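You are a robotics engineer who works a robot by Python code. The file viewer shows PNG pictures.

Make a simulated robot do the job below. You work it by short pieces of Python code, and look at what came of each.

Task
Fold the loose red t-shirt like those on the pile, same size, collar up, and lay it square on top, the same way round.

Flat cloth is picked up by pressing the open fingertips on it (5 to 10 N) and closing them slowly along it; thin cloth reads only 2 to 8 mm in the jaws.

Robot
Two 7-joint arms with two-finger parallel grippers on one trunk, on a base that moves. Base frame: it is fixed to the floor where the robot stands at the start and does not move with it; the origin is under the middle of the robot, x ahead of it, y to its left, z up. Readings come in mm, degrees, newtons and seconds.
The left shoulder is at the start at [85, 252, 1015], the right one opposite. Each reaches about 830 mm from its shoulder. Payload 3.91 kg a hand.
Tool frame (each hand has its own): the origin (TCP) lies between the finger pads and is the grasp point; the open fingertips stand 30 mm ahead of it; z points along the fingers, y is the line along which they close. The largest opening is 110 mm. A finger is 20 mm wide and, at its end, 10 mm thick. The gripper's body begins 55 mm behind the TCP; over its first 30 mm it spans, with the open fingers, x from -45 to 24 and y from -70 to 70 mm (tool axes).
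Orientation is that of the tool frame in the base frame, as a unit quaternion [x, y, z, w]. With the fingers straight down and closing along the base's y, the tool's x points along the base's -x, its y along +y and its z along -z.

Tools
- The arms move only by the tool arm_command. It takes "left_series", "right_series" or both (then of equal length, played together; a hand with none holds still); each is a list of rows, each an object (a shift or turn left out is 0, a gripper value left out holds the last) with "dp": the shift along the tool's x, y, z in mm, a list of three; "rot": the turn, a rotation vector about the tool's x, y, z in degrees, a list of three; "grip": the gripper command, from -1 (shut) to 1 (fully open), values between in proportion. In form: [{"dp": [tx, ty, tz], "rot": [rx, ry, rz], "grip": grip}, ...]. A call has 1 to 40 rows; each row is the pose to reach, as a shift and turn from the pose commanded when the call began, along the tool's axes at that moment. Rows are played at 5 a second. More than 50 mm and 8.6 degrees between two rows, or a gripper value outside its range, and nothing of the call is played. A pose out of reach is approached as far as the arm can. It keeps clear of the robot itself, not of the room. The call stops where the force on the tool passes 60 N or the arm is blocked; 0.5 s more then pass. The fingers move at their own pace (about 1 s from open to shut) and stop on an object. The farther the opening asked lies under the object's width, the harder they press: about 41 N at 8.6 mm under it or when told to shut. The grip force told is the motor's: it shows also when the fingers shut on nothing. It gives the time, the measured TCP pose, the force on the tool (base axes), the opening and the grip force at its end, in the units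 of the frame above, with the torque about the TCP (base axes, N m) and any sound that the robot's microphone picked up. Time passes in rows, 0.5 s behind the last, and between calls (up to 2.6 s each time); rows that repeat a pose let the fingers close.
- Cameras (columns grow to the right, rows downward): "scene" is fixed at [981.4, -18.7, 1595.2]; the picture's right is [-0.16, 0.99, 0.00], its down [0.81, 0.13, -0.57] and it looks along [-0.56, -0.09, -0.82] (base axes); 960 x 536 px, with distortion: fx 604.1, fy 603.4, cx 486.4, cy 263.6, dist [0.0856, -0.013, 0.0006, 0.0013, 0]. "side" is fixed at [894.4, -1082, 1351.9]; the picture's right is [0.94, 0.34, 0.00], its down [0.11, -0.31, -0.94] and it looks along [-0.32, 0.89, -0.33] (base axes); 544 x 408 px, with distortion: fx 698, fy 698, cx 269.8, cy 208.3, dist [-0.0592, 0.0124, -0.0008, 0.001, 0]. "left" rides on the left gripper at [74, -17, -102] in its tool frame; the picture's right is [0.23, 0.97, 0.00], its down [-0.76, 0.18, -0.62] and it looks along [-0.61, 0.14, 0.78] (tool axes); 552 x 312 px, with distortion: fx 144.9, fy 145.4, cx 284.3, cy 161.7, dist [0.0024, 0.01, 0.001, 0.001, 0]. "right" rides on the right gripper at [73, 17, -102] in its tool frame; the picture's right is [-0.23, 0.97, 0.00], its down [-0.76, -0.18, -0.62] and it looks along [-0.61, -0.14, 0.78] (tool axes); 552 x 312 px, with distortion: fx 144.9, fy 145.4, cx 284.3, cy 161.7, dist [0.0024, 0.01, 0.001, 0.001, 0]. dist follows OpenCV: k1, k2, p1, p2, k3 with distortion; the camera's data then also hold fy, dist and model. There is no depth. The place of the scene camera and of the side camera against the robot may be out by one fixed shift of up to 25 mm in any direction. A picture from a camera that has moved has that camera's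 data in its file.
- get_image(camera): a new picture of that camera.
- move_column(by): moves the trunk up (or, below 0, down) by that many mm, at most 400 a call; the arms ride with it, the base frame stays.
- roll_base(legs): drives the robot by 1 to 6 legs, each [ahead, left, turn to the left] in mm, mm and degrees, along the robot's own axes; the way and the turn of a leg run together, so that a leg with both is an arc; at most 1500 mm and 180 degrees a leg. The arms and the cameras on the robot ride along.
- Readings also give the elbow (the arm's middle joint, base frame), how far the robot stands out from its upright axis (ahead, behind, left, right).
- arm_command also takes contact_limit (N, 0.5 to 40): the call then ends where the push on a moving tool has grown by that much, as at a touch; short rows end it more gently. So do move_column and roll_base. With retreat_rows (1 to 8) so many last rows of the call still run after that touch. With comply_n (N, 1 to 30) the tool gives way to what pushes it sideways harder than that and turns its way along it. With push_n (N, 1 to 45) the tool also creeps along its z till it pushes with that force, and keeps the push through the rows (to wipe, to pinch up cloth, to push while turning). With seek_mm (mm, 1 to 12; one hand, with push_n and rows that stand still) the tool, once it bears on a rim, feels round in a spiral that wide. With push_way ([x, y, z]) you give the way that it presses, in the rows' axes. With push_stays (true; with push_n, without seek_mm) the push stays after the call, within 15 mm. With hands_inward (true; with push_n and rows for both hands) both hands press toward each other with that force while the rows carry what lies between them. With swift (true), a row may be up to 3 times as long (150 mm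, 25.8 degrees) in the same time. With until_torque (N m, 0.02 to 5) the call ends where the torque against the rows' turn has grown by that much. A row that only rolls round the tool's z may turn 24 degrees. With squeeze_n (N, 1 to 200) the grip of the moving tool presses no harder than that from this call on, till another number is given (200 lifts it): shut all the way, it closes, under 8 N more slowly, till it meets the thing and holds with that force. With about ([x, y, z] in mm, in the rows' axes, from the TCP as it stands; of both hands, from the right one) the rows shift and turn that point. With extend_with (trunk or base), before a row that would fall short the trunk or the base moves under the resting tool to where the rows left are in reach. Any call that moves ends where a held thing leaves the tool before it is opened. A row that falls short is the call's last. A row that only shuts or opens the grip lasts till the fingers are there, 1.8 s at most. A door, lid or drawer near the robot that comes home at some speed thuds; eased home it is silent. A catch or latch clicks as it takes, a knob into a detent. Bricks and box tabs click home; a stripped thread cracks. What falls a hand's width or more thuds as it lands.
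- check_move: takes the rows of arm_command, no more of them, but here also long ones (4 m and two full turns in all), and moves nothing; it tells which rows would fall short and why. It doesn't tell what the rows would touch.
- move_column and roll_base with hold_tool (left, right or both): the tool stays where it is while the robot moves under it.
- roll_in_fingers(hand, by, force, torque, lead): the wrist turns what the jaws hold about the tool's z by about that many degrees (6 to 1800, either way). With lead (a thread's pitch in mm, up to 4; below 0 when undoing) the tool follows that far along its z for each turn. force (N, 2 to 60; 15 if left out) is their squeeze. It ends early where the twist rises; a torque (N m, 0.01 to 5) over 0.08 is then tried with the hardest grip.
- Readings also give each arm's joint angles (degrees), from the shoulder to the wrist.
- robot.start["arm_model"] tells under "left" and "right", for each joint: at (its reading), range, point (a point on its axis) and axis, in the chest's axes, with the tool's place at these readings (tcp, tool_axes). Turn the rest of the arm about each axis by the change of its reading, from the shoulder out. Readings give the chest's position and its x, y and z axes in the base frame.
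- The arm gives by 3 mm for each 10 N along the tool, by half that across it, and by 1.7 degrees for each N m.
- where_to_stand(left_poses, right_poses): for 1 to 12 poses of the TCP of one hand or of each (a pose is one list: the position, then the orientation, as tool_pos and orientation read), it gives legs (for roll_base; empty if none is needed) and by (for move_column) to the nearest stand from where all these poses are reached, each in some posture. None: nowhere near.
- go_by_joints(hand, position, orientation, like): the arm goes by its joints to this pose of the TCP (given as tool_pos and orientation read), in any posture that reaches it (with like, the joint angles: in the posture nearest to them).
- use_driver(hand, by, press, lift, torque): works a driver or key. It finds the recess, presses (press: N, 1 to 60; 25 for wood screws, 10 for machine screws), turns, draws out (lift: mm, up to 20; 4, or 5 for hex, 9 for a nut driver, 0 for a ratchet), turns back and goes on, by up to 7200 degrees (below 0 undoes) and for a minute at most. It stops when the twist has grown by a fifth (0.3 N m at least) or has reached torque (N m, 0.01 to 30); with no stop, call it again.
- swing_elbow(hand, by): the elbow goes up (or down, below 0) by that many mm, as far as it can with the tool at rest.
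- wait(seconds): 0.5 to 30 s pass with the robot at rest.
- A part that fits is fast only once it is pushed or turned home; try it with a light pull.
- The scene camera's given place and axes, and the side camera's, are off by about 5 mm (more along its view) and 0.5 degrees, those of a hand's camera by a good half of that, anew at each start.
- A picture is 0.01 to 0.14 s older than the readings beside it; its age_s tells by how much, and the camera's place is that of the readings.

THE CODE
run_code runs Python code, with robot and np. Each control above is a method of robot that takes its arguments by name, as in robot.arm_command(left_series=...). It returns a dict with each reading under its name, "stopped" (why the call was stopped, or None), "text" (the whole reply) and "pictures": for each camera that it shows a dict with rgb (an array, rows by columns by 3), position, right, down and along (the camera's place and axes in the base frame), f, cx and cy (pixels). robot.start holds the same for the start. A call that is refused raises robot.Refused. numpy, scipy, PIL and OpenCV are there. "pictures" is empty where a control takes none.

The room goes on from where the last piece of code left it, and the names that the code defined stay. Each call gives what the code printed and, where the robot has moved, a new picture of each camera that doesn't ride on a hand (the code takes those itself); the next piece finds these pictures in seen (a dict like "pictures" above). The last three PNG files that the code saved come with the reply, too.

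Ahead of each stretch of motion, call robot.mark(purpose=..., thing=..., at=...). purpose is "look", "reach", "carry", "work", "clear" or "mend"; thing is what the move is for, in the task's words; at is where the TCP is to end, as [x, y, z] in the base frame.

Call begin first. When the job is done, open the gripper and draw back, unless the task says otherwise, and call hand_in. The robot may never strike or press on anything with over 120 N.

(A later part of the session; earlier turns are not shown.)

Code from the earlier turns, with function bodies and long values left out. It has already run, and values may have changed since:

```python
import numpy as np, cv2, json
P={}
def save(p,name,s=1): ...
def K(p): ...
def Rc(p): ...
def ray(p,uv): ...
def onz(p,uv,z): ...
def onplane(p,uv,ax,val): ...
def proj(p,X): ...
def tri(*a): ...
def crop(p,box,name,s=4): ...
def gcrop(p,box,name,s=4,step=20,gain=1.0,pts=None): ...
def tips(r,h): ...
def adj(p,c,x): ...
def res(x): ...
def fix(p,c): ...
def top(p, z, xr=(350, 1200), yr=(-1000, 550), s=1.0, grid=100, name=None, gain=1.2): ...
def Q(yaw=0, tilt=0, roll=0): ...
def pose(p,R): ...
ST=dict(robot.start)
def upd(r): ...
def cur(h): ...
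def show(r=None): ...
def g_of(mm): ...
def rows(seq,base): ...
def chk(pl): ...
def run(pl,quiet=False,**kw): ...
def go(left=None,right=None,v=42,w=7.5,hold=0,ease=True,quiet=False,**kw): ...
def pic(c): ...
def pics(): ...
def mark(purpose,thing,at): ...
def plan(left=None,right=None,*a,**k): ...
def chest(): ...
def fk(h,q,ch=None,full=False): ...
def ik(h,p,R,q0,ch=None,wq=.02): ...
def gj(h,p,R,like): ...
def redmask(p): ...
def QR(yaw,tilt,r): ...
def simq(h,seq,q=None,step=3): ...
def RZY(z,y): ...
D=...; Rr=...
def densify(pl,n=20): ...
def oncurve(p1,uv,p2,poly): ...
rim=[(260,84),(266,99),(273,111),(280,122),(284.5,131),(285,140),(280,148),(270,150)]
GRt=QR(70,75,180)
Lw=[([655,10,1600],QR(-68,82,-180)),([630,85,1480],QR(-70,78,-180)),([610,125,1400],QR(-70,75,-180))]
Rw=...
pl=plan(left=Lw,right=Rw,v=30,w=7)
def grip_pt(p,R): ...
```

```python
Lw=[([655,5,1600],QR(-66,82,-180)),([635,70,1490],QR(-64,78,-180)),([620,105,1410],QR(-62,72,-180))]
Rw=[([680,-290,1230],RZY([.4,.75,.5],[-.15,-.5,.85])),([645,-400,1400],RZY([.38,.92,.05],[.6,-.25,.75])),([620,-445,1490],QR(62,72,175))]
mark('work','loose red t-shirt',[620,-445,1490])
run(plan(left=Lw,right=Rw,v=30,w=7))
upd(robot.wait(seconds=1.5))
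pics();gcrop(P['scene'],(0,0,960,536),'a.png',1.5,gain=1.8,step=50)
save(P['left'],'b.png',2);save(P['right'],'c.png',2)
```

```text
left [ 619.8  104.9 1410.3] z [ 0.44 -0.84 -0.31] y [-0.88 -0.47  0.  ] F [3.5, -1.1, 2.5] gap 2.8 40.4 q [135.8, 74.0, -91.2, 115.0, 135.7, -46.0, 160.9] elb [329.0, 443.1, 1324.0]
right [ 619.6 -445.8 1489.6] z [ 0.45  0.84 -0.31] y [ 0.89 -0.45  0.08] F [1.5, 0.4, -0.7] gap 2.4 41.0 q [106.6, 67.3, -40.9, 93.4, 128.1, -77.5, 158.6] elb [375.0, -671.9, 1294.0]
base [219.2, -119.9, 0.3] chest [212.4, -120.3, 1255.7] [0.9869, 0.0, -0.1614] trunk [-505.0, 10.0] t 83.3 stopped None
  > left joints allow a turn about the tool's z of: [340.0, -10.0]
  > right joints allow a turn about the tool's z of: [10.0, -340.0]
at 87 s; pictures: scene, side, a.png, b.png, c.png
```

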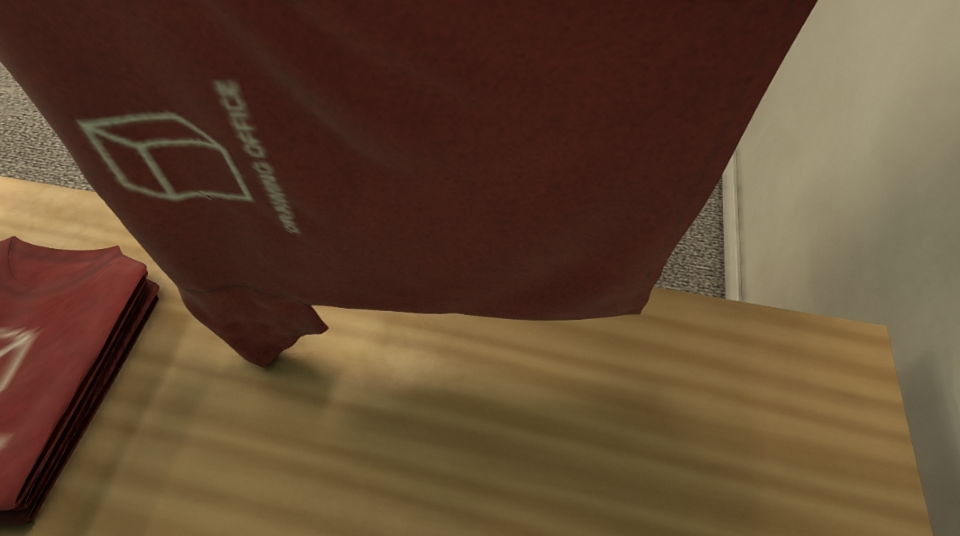

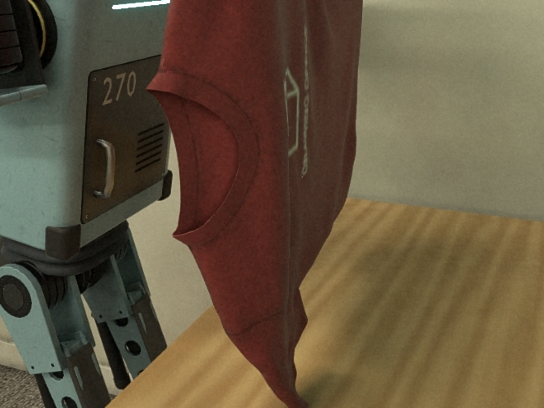

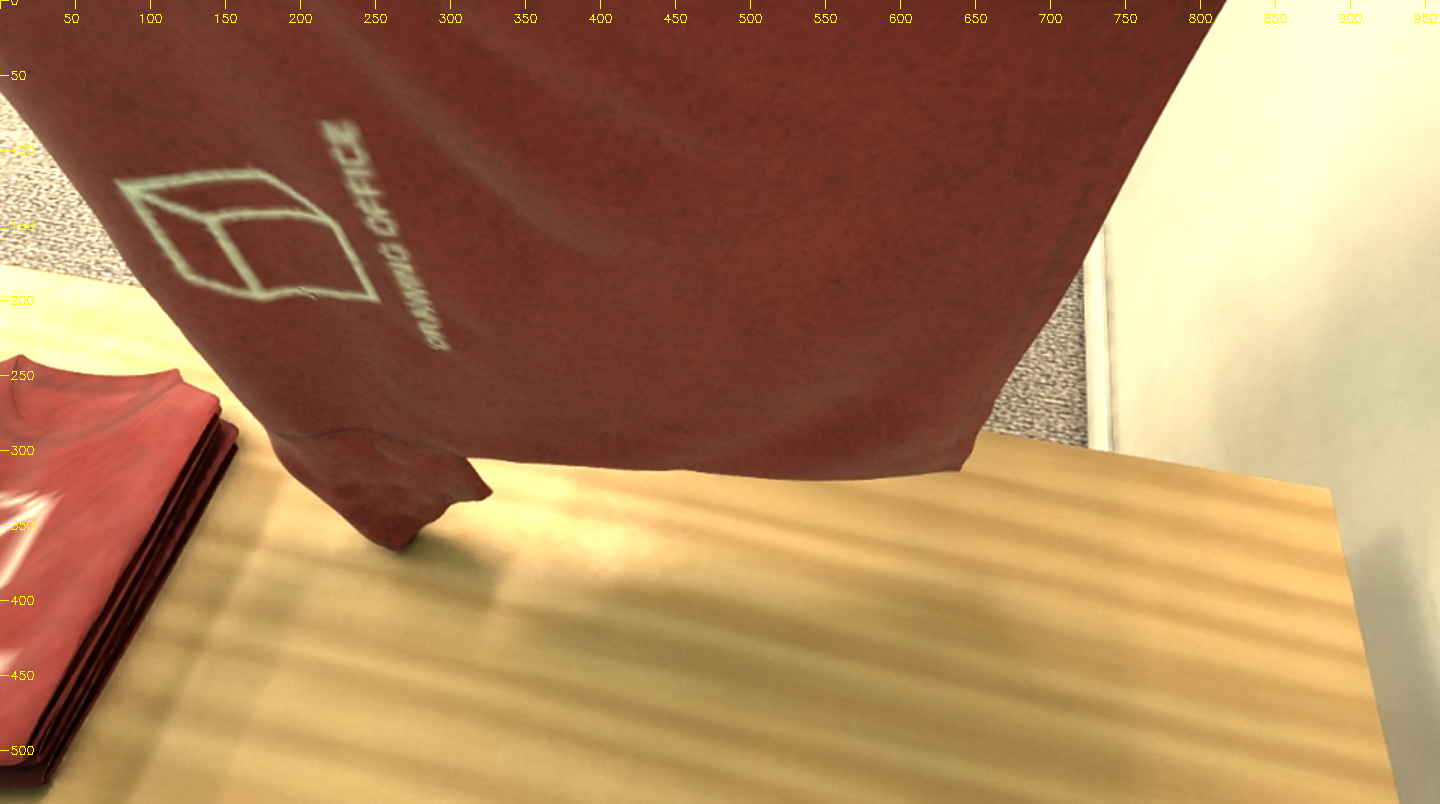

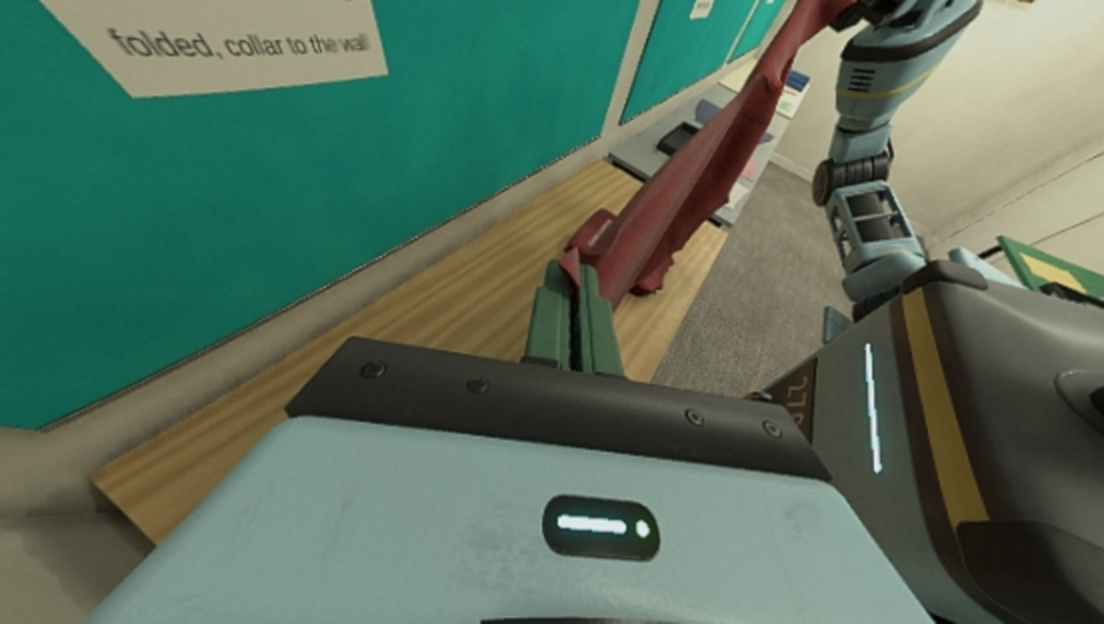

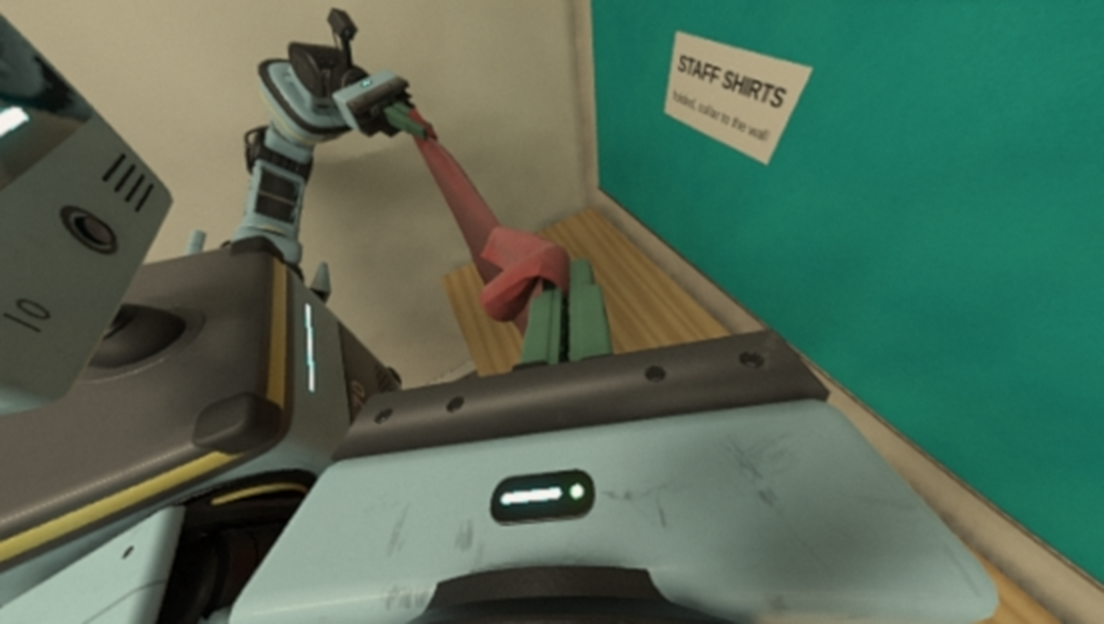

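```python
S,D,L,Rr=P['scene'],P['side'],P['left'],P['right']
print('H2',tri((S,(640,314)),(D,(350,195))),'A2',tri((S,(311,305)),(D,(299,288))),'U2',tri((S,(328,328)),(D,(307,323))),'T2',tri((S,(266,366)),(D,(306,407))))
for n,uv in dict(H2=(640,314),A2=(311,305),U2=(328,328),T2=(266,366),cubeA=(80,123),cubeB=(252,200),txtE=(228,81),txtD=(293,233),hemtop=(815,2)).items(): print(n,onplane(S,uv,0,627).round())
print('cube',tri((S,(80,123)),(D,(287,68))),'txtE',tri((S,(228,81)),(D,(306,26))),'txtD',tri((S,(293,233)),(D,(304,177))))
gcrop(L,(270,0,440,170),'b.png',6,gain=1.8);gcrop(D,(120,0,380,408),'a.png',3,gain=1.8)
for y in(-520,-480,-440): print(y,onplane(D,(148,89),1,y).round(),onplane(D,(173,236),1,y).round(),proj(L,[onplane(D,(148,89),1,y),onplane(D,(173,236),1,y)]).round())
```

```text
H2 (array([594.4, 116.8, 936.6]), [9.3, 9.3]) A2 (array([ 635.2, -280.5,  928.7]), [0.1, 0.1]) U2 (array([ 640.4, -269.5,  874.6]), [3.7, 3.7]) T2 (array([ 672.6, -359.8,  805.2]), [0.0, 0.0])
H2 [ 627.  103. 1007.]
A2 [ 627. -287.  913.]
U2 [ 627. -277.  855.]
T2 [ 627. -412.  689.]
cubeA [ 627. -428. 1189.]
cubeB [ 627. -299. 1113.]
txtE [ 627. -269. 1260.]
txtD [ 627. -270. 1066.]
hemtop [ 627.  121. 1369.]
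cube (array([ 656.4, -390.5, 1226.9]), [3.9, 3.9]) txtE (array([ 632.6, -265.6, 1263.1]), [1.4, 1.4]) txtD (array([ 634.1, -264.7, 1076.2]), [0.1, 0.1])
-520 [ 565. -520. 1223.] [ 584. -520. 1083.] [[360.  97.]
 [339. 120.]]
-480 [ 542. -480. 1216.] [ 562. -480. 1065.] [[362. 105.]
 [339. 129.]]
-440 [ 518. -440. 1208.] [ 540. -440. 1047.] [[364. 114.]
 [338. 138.]]
at 87 s; pictures: b.png, a.png
```

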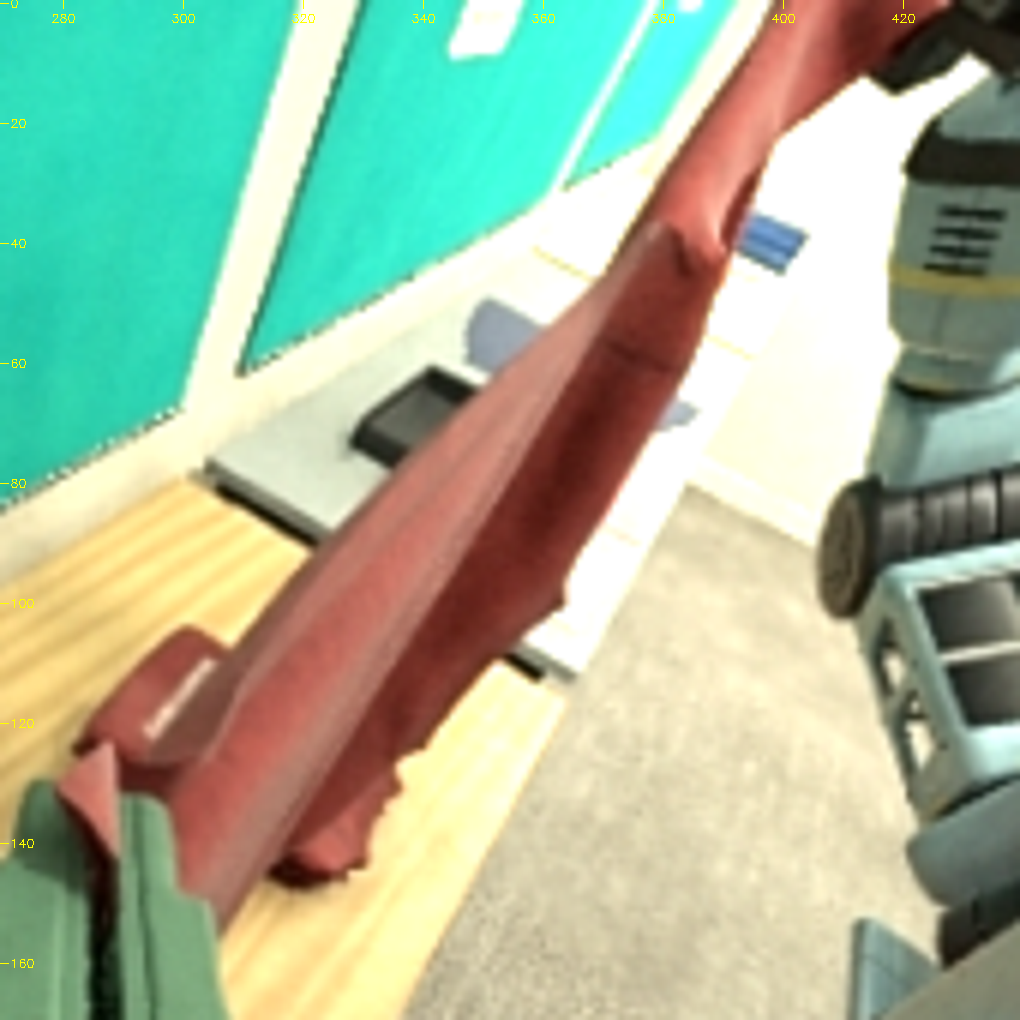

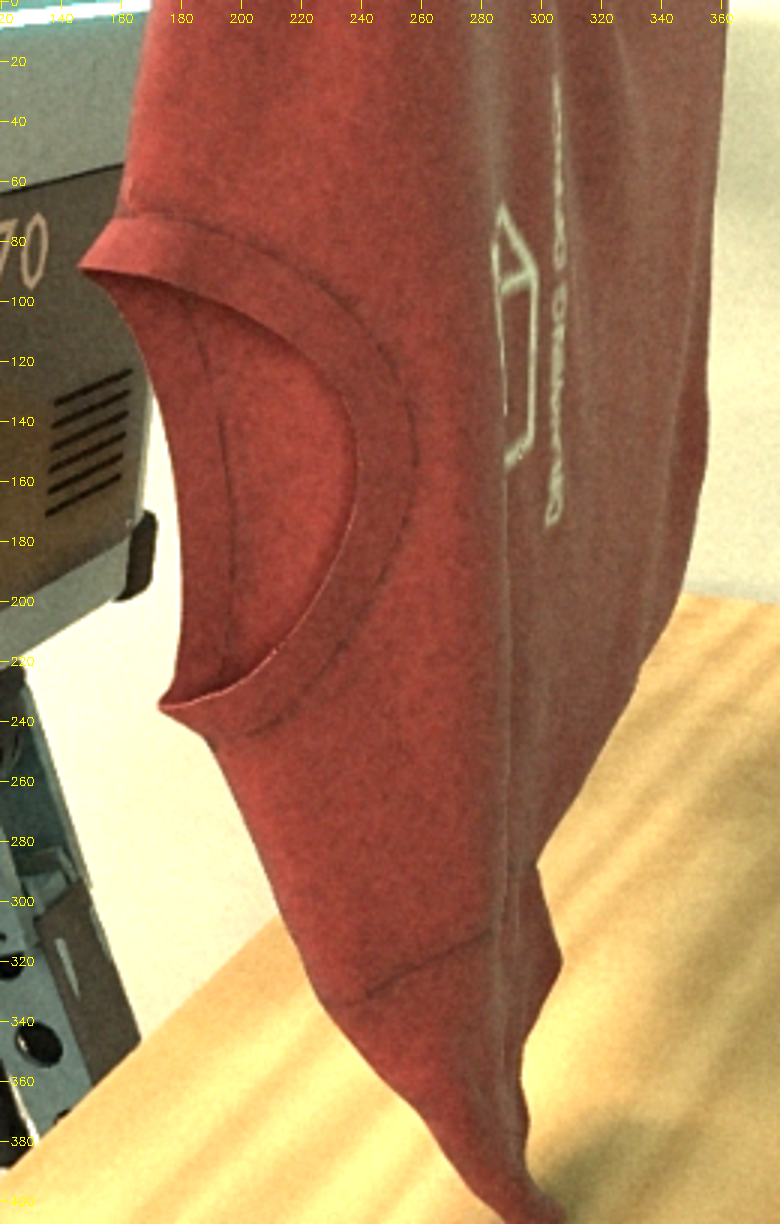

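```python
mark('work','loose red t-shirt',[400,180,930])
r=upd(robot.roll_base(legs=[[-320,0,0]]));show(r)
r=upd(robot.move_column(by=-160));show(r)
GL=QR(-62,66,-178);GRt=QR(62,66,172)
Lw=[([350,160,1080],GL),([400,180,930],GL),([500,180,880],GL)]
Rw=[([350,-390,1160],GRt),([410,-370,1008],GRt),([560,-370,930],GRt)]
pl=plan(left=Lw,right=Rw,v=30);r=chk(pl);simq('left',pl['left'],step=4);simq('right',pl['right'],step=4);
```

```text
left [ 300.   104.9 1411.1] z [ 0.45 -0.84 -0.31] y [-0.88 -0.47  0.  ] F [3.6, -0.9, 2.3] gap 2.8 41.1 q [135.8, 74.0, -91.2, 115.0, 135.6, -46.0, 160.9] elb [10.0, 443.1, 1323.9]
right [ 300.3 -445.  1490.2] z [ 0.45  0.84 -0.31] y [ 0.89 -0.45  0.08] F [1.5, 0.5, -0.2] gap 2.4 40.2 q [106.5, 67.4, -40.8, 93.6, 128.2, -77.4, 158.6] elb [57.0, -672.1, 1292.9]
base [-95.4, -122.2, -0.0] chest [-106.8, -120.5, 1255.6] [0.9871, 0.0015, -0.1601] trunk [-505.0, 9.0] t 89.0 stopped None
left [ 300.8  105.1 1251.5] z [ 0.45 -0.84 -0.31] y [-0.88 -0.47  0.  ] F [3.4, -0.7, 2.8] gap 2.8 41.0 q [147.3, 79.4, -70.9, 123.4, 131.7, -51.2, 172.5] elb [52.0, 454.2, 1130.1]
right [ 301.  -445.1 1330.3] z [ 0.45  0.84 -0.31] y [ 0.89 -0.45  0.09] F [1.7, 0.4, -0.4] gap 2.4 41.2 q [117.4, 64.8, -16.9, 101.2, 123.5, -86.1, 171.2] elb [128.7, -668.9, 1100.0]
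base [-95.7, -122.2, -0.0] chest [-40.4, -120.7, 1091.8] [0.8568, 0.0014, -0.5156] trunk [-345.0, 169.0] t 91.8 stopped None
20 rows: every row is in reach
[ 323.  136. 1170.] [139.  87. -77. 126. 134. -48. 156.] 0.0 elb [  19.  462. 1103.]
[ 355.  163. 1064.] [130.  90. -87. 124. 135. -43. 136.] 0.0 elb [   8.  464. 1088.]
[388. 179. 951.] [117.  86. -95. 116. 144. -34. 111.] 0.1 elb [  30.  461. 1075.]
[440. 180. 897.] [108.  76. -94. 103. 152. -33.  98.] 0.1 elb [  84.  447. 1055.]
[500. 180. 880.] [107.  66. -92.  88. 154. -37.  95.] 0.0 elb [ 135.  423. 1040.]
[500. 180. 880.] [107.  66. -92.  88. 154. -37.  95.] 0.0 elb [ 135.  423. 1040.]
[ 322. -414. 1250.] [ 99.  69. -14. 113. 123. -76. 166.] 0.1 elb [ 103. -682. 1063.]
[ 355. -387. 1145.] [ 80.  72. -13. 121. 117. -64. 156.] 0.1 elb [  80. -686. 1031.]
[ 394. -371. 1033.] [ 65.  68. -18. 121. 109. -53. 145.] 0.0 elb [  74. -678.  988.]
[ 468. -370.  963.] [ 68.  56. -26. 105. 104. -55. 134.] 0.0 elb [ 119. -640.  941.]
[ 560. -370.  930.] [ 79.  42. -32.  80. 102. -61. 121.] 0.1 elb [ 186. -584.  929.]
[ 560. -370.  930.] [ 79.  42. -32.  80. 102. -61. 121.] 0.0 elb [ 186. -584.  929.]
at 93 s; pictures: scene, side
```

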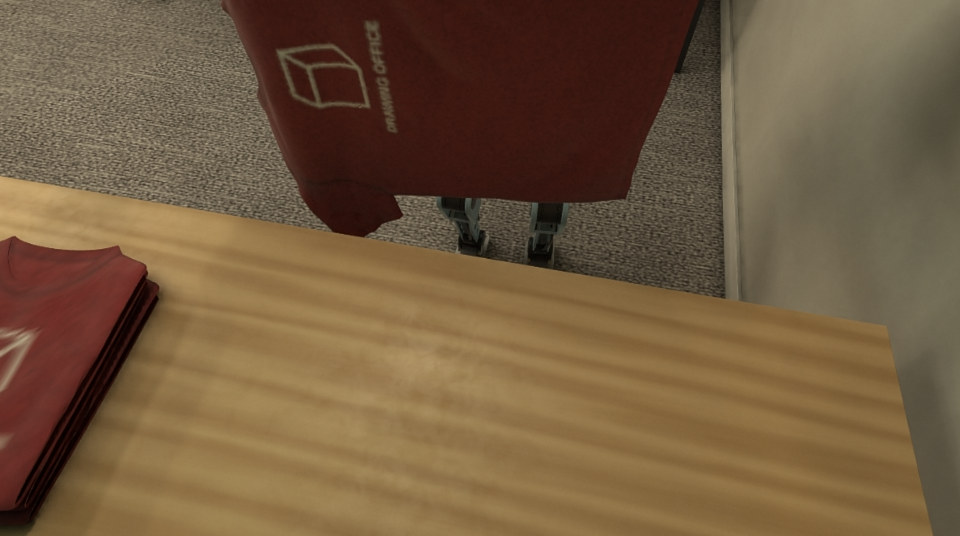

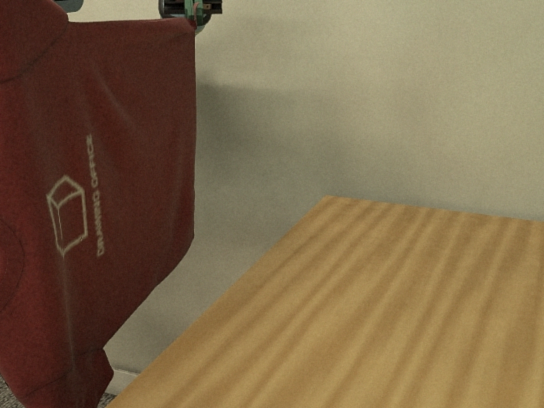

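```python
Lw=[([360,150,1080],GL),([410,176,945],GL),([510,178,885],GL)]
Rw=[([360,-402,1160],GRt),([418,-376,1023],GRt),([566,-374,942],GRt)]
mark('work','loose red t-shirt',[510,178,885])
run(plan(left=Lw,right=Rw,v=30))
pics();save(P['left'],'b.png',2);save(P['right'],'c.png',2)
```

```text
left [511.1 176.8 884.7] z [ 0.43 -0.81 -0.4 ] y [-0.89 -0.46 -0.03] F [3.0, -1.0, 2.7] gap 2.8 40.3 q [98.5, 63.7, -79.3, 86.2, 145.7, -40.1, 100.9] elb [139.1, 417.0, 1019.9]
right [ 565.5 -372.1  941. ] z [ 0.42  0.81 -0.4 ] y [ 0.9  -0.41  0.12] F [0.5, 0.5, -0.5] gap 2.4 41.1 q [80.5, 40.9, -30.2, 78.3, 102.0, -63.4, 121.1] elb [193.1, -579.1, 931.9]
base [-95.6, -122.2, -0.0] chest [-40.3, -120.6, 1092.2] [0.857, 0.0013, -0.5154] trunk [-345.0, 169.0] t 97.4 stopped None
  > left joints allow a turn about the tool's z of: [290.0, -80.0]
  > right joints allow a turn about the tool's z of: [50.0, -290.0]
at 98 s; pictures: scene, side, b.png, c.png
```

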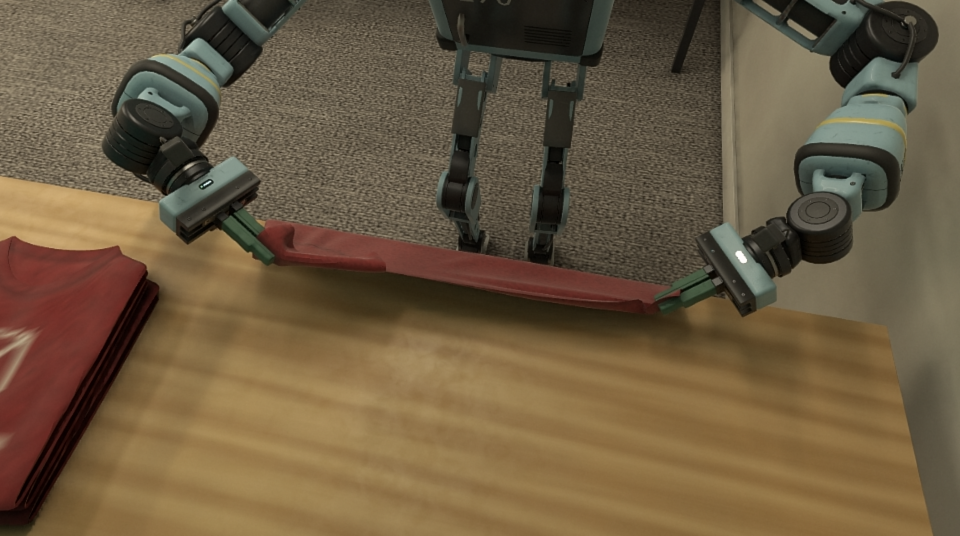

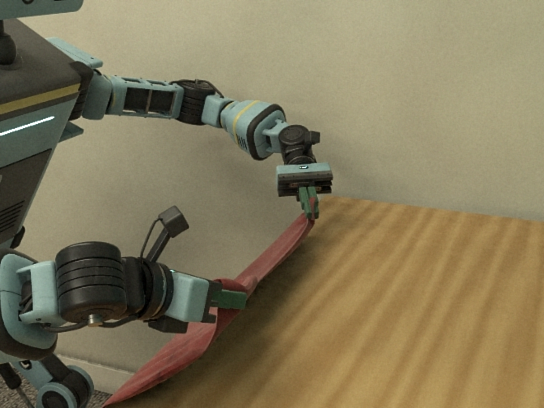

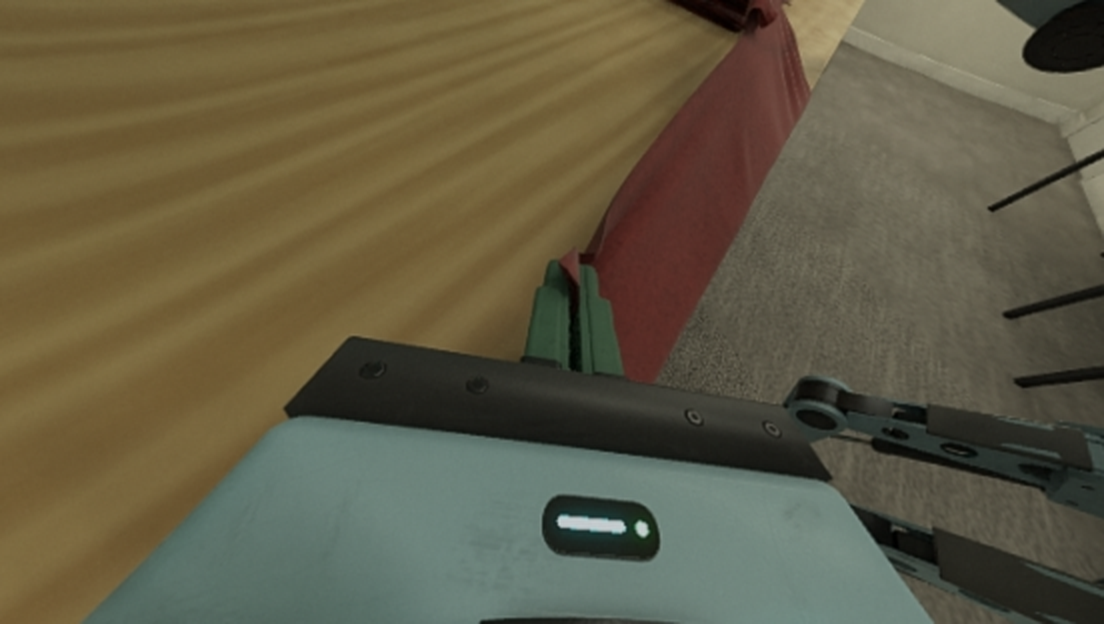

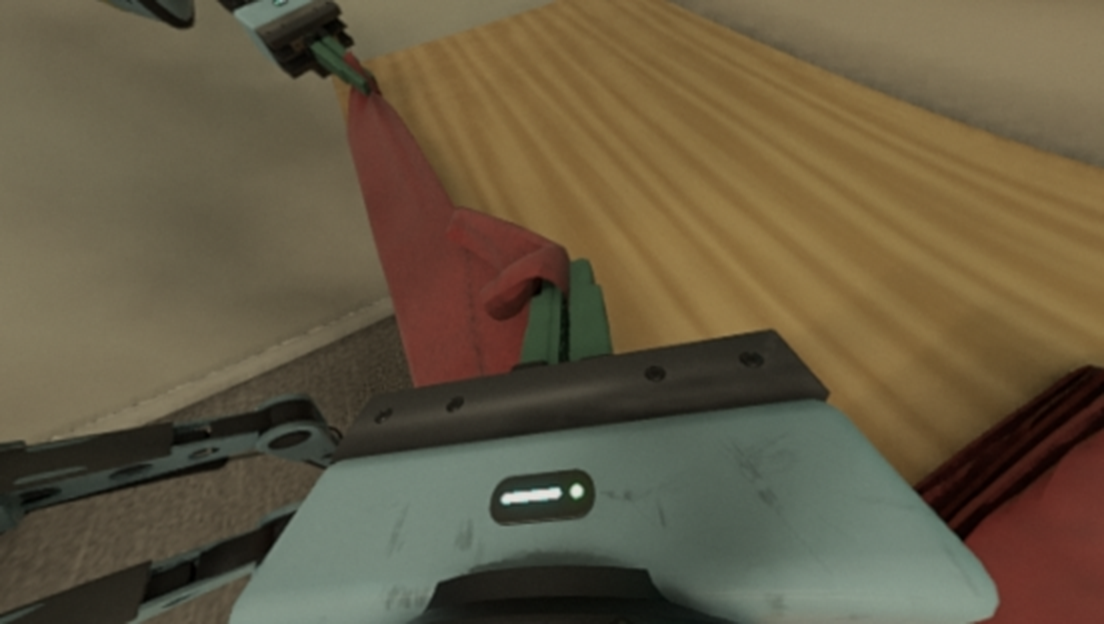

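```python
mark('work','loose red t-shirt',[860,178,885])
r=upd(robot.swing_elbow(hand='right',by=70));print(ST['right_elbow'],r['stopped'])
r=upd(robot.roll_base(legs=[[340,0,0]]));show(r)
pics();top(P['scene'],803,xr=(350,1000),yr=(-650,350),s=1.4,name='a.png',gain=1.6);save(P['left'],'b.png',2);save(P['right'],'c.png',2)
```

```text
[190.0, -616.9, 1000.8] None
left [851.5 177.6 884.5] z [ 0.43 -0.81 -0.4 ] y [-0.89 -0.46 -0.03] F [3.3, -0.9, 2.6] gap 2.8 41.0 q [98.6, 63.8, -79.4, 86.3, 145.7, -40.0, 100.8] elb [479.1, 418.0, 1021.0]
right [ 905.8 -371.6  940.3] z [ 0.42  0.81 -0.41] y [ 0.9  -0.41  0.13] F [1.3, 0.2, -0.2] gap 2.4 40.8 q [96.6, 51.7, -62.2, 78.4, 125.4, -48.4, 113.2] elb [530.9, -616.0, 1001.0]
base [243.4, -116.4, 0.1] chest [300.6, -119.9, 1092.0] [0.8568, 0.0013, -0.5156] trunk [-346.0, 169.0] t 102.7 stopped None
at 104 s; pictures: scene, side, a.png, b.png, c.png
```

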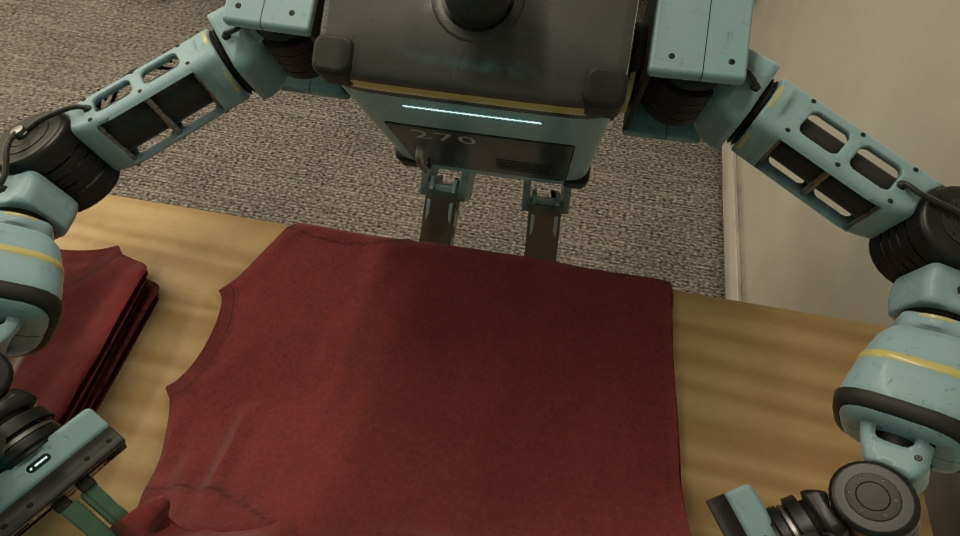

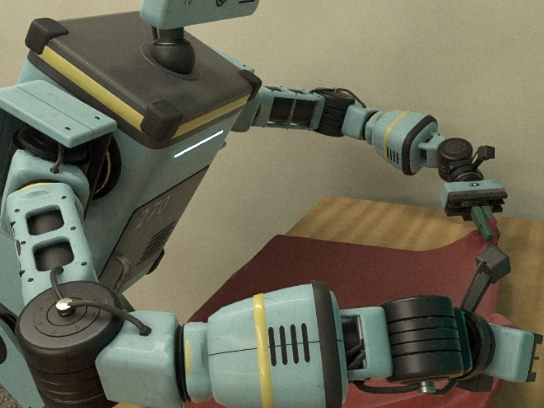

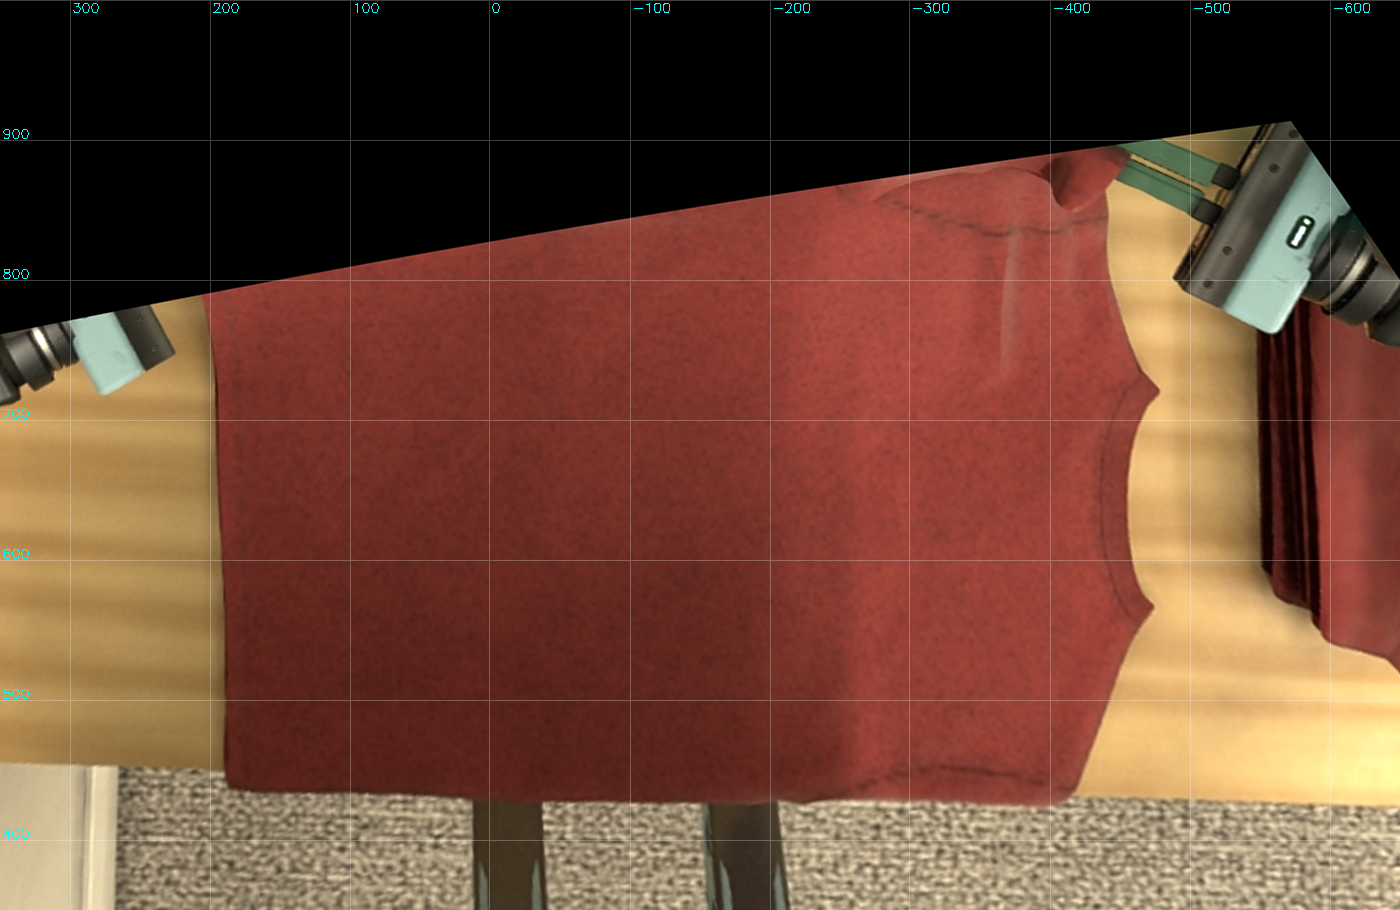

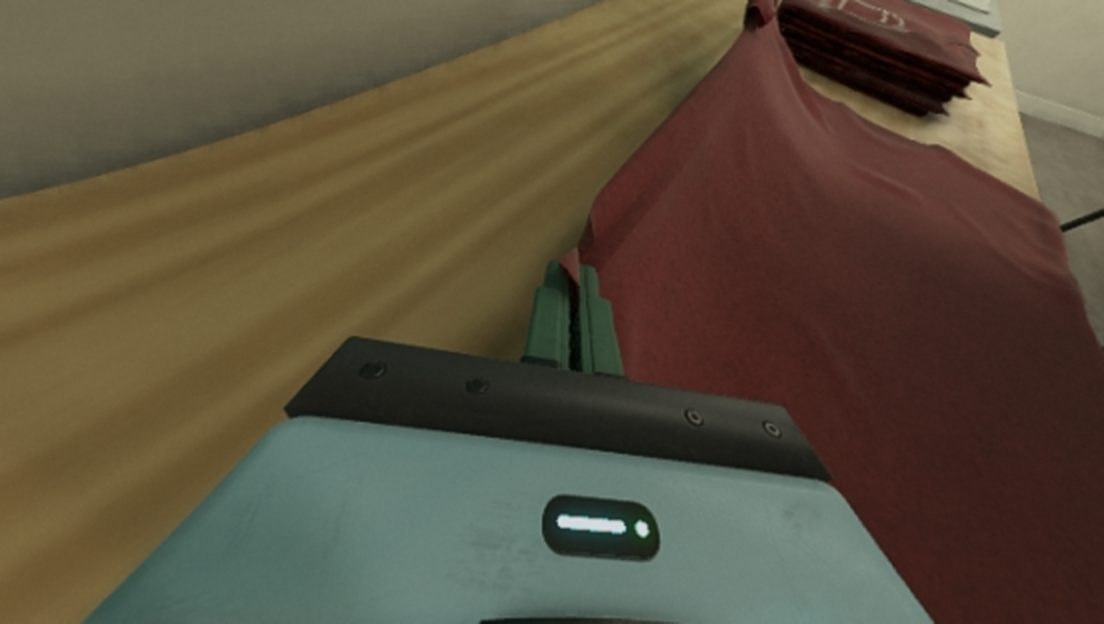

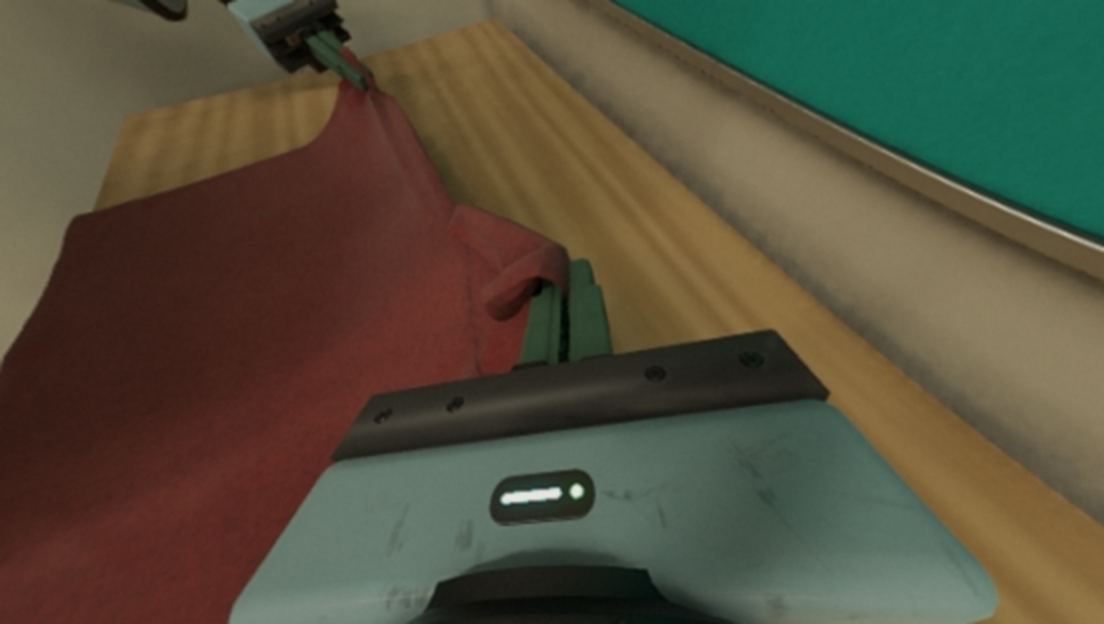

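```python
S,D=P['scene'],P['side']
print('belly',tri((S,(577,186)),(D,(160,262))),tri((S,(615,112)),(D,(250,100))))
mark('work','loose red t-shirt',[955,178,880])
r=upd(robot.roll_base(legs=[[80,0,0]]));show(r)
pL,pR=cur('left')[0],cur('right')[0]
pl=plan(left=[pL+[14,0,-5]],right=[pR+[30,0,-8]],v=12);r=chk(pl)
if 'every' in r['text']: run(pl)
pics();top(P['scene'],803,xr=(350,1000),yr=(-650,350),s=1.4,name='a.png',gain=1.6)
top(P['left'],803,xr=(350,1100),yr=(-650,350),s=1.,name='b.png',gain=1.6);top(P['right'],803,xr=(350,1100),yr=(-650,350),s=1.,name='c.png',gain=1.6);
```

```text
belly (array([245.2,  34.4, 777.2]), [0.7, 0.7]) (array([ 433. ,   48.3, 1108.5]), [1.6, 1.6])
left [930.8 177.8 885.1] z [ 0.43 -0.81 -0.4 ] y [-0.89 -0.46 -0.03] F [3.3, -0.7, 2.6] gap 2.8 41.1 q [98.6, 63.8, -79.3, 86.3, 145.7, -40.0, 100.8] elb [558.9, 418.1, 1020.8]
right [ 985.5 -371.7  940.7] z [ 0.43  0.81 -0.41] y [ 0.9  -0.41  0.13] F [1.3, 0.4, 0.2] gap 2.4 41.3 q [96.6, 51.7, -62.2, 78.4, 125.4, -48.4, 113.2] elb [610.9, -615.8, 1000.9]
base [321.4, -119.7, -0.1] chest [380.0, -119.9, 1091.9] [0.8571, 0.0013, -0.5151] trunk [-346.0, 169.0] t 105.3 stopped None
5 rows: every row is in reach
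left [945.2 178.1 880.1] z [ 0.43 -0.81 -0.4 ] y [-0.89 -0.46 -0.03] F [3.2, -0.8, 2.6] gap 2.8 40.6 q [98.3, 61.3, -78.8, 82.3, 145.8, -41.5, 99.9] elb [571.0, 410.2, 1016.2]
right [1016.1 -370.9  932.6] z [ 0.42  0.81 -0.41] y [ 0.9  -0.41  0.13] F [0.8, 0.2, 0.1] gap 2.4 41.0 q [97.8, 45.8, -61.3, 68.3, 125.5, -51.9, 109.2] elb [634.9, -592.0, 996.2]
base [321.7, -119.7, -0.1] chest [380.7, -119.9, 1092.0] [0.857, 0.0013, -0.5153] trunk [-346.0, 169.0] t 107.2 stopped None
  > left joints allow a turn about the tool's z of: [290.0, -80.0]
  > right joints allow a turn about the tool's z of: [80.0, -280.0]
at 108 s; pictures: scene, side, a.png, b.png, c.png
```

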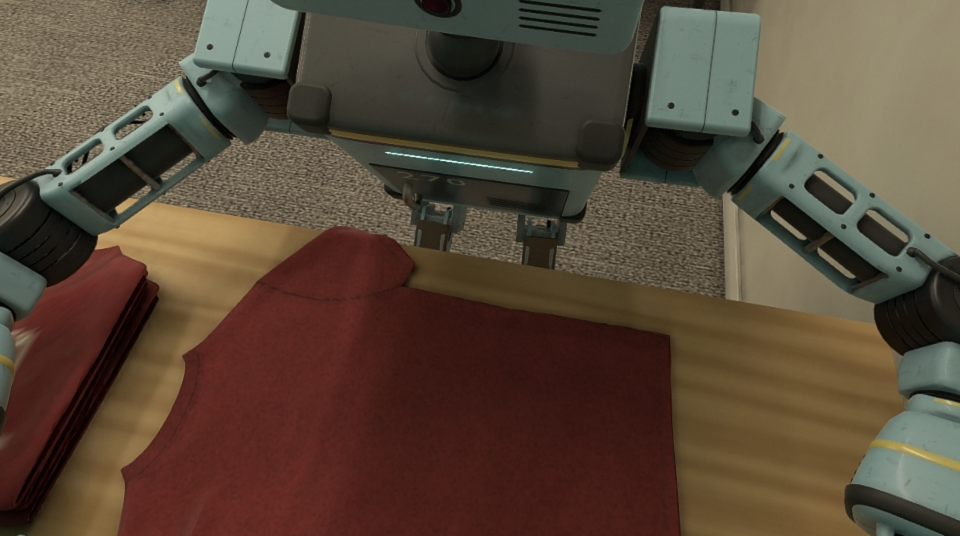

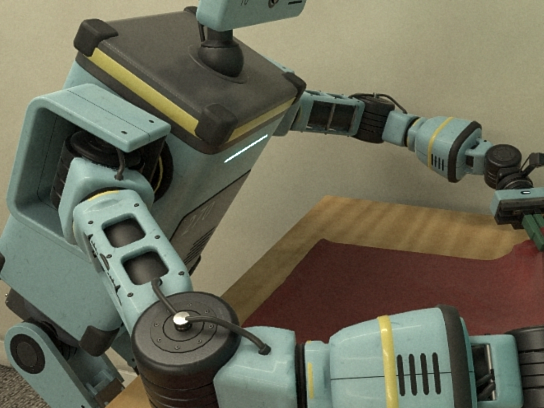

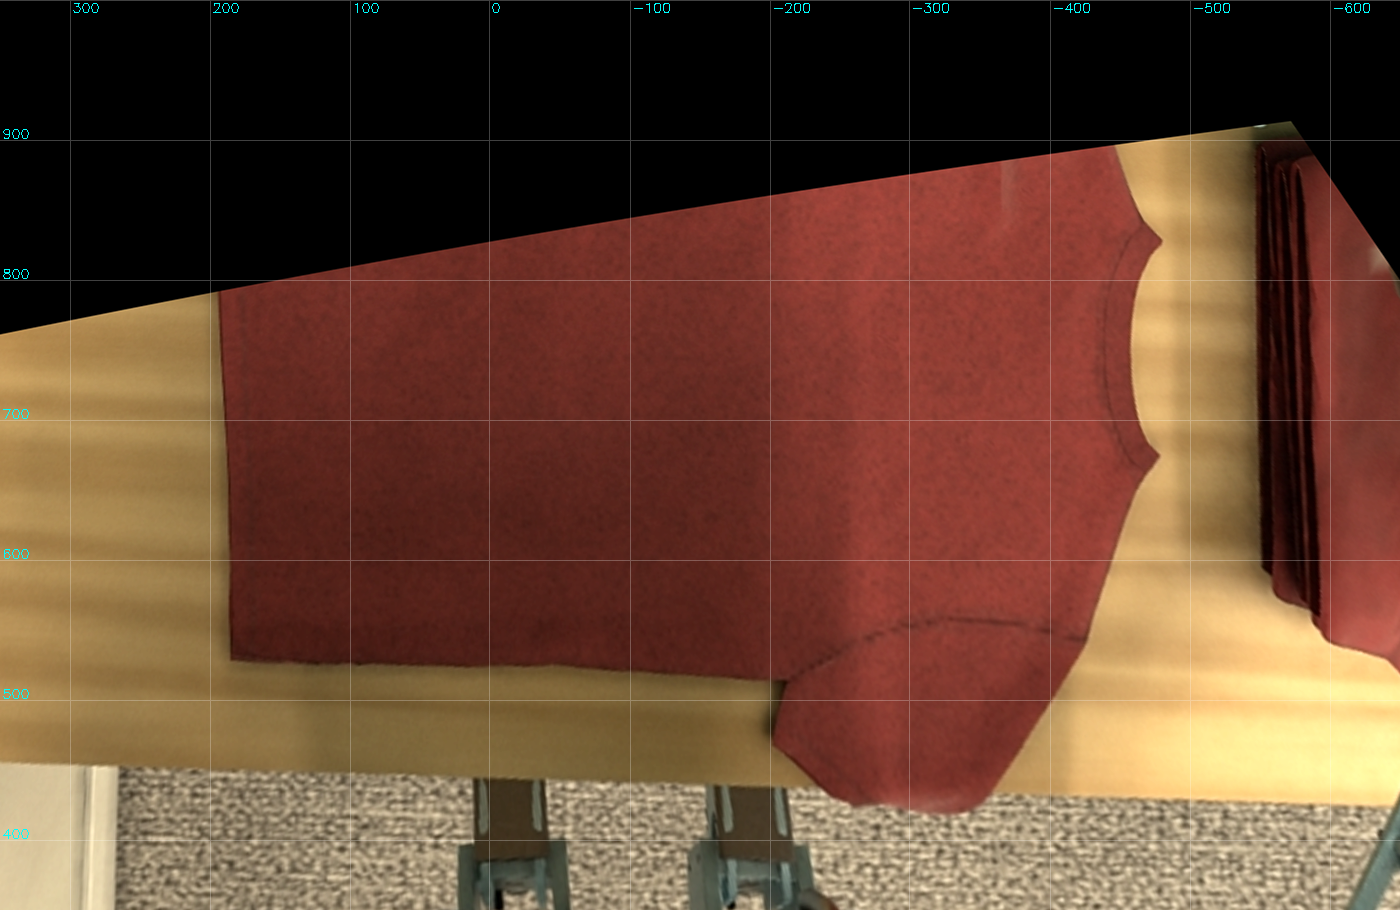

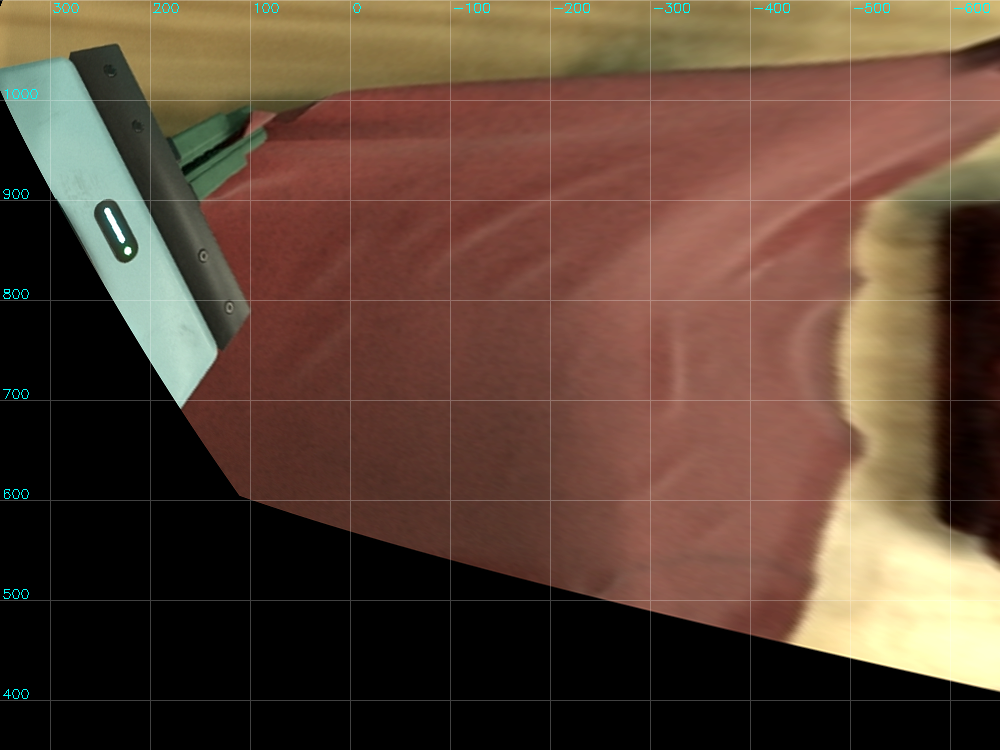

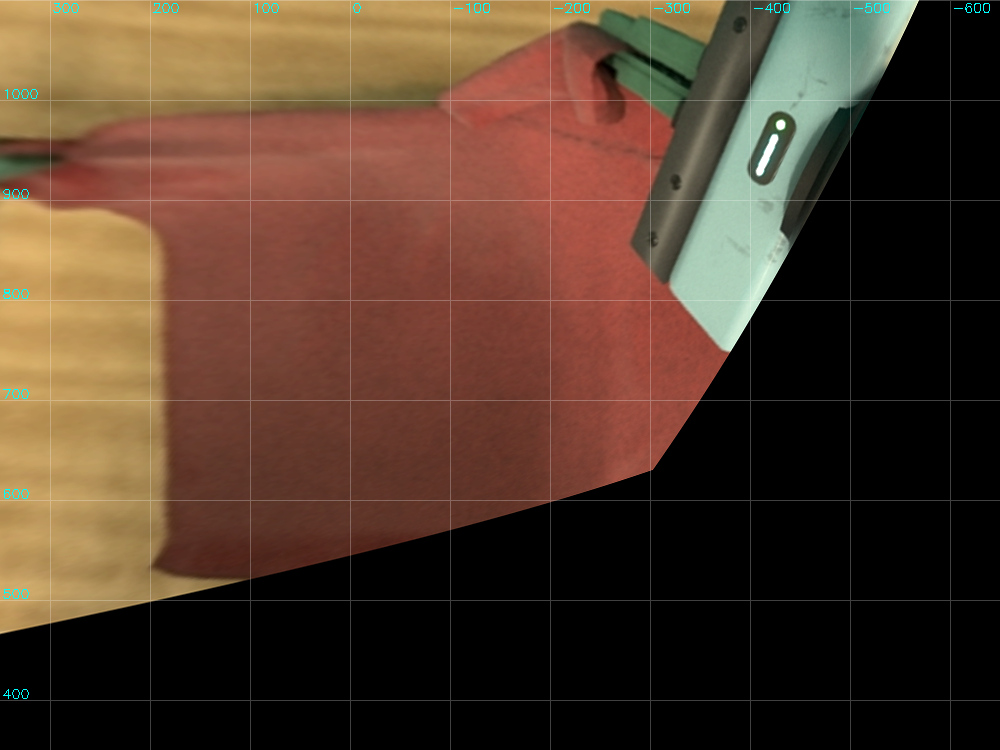

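```python
GL2=QR(-68,55,-178);GR2=QR(68,55,175)
Lw=[([895,178,895],QR(-64,62,-178)),([845,178,872],QR(-66,58,-178)),([814,179,838],GL2)]
Rw=[([890,-371,958],QR(64,62,173)),([785,-371,912],QR(66,58,174)),([733,-370,840],GR2)]
pl=plan(left=Lw,right=Rw,v=22);r=chk(pl);simq('left',pl['left'],step=6);simq('right',pl['right'],step=6)
if 'every' in r['text']:
    mark('work','far side of the loose t-shirt',[733,-370,840])
    run(pl)
    pics();top(P['scene'],806,xr=(350,1000),yr=(-650,350),s=1.4,name='a.png',gain=1.6)
    top(P['left'],806,xr=(450,1000),yr=(-650,350),s=1.2,name='b.png',gain=1.6,grid=50);top(P['right'],806,xr=(450,1000),yr=(-650,350),s=1.2,name='c.png',gain=1.6,grid=50);
```

```text
18 rows: every row is in reach
[905. 178. 895.] [101.  68. -81.  93. 141. -41. 107.] 0.0 elb [ 543.  429. 1035.]
[851. 178. 876.] [101.  75. -84. 103. 136. -39. 110.] 0.0 elb [ 508.  445. 1044.]
[814. 179. 838.] [ 98.  77. -87. 107. 133. -37. 107.] 0.0 elb [ 491.  450. 1043.]
[814. 179. 838.] [ 98.  77. -87. 107. 133. -37. 107.] 0.0 elb [ 491.  450. 1043.]
[ 913. -371.  958.] [ 96.  63. -64.  98. 122. -45. 124.] 0.1 elb [ 561. -657. 1021.]
[ 797. -371.  921.] [ 90.  80. -68. 121. 120. -36. 127.] 0.0 elb [ 478. -695. 1047.]
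[ 733. -370.  840.] [ 81.  85. -75. 127. 116. -27. 120.] 0.0 elb [ 450. -700. 1049.]
[ 733. -370.  840.] [ 81.  85. -75. 127. 116. -27. 120.] 0.0 elb [ 450. -700. 1049.]
left [814.4 178.4 839.1] z [ 0.31 -0.76 -0.57] y [-0.93 -0.36 -0.03] F [3.5, -0.3, 4.6] gap 2.8 41.6 q [96.0, 77.4, -84.7, 107.6, 132.1, -37.1, 108.1] elb [490.0, 450.9, 1041.1]
right [ 732.9 -369.7  839.8] z [ 0.31  0.76 -0.57] y [ 0.94 -0.33  0.07] F [1.6, 0.3, 1.0] gap 2.4 40.9 q [77.8, 84.6, -71.5, 127.6, 114.7, -27.1, 121.7] elb [449.0, -699.9, 1047.0]
base [321.7, -119.7, -0.1] chest [380.7, -119.9, 1091.7] [0.8568, 0.0013, -0.5157] trunk [-346.0, 169.0] t 111.7 stopped None
  > left joints allow a turn about the tool's z of: [290.0, -70.0]
  > right joints allow a turn about the tool's z of: [50.0, -290.0]
at 112 s; pictures: scene, side, a.png, b.png, c.png
```

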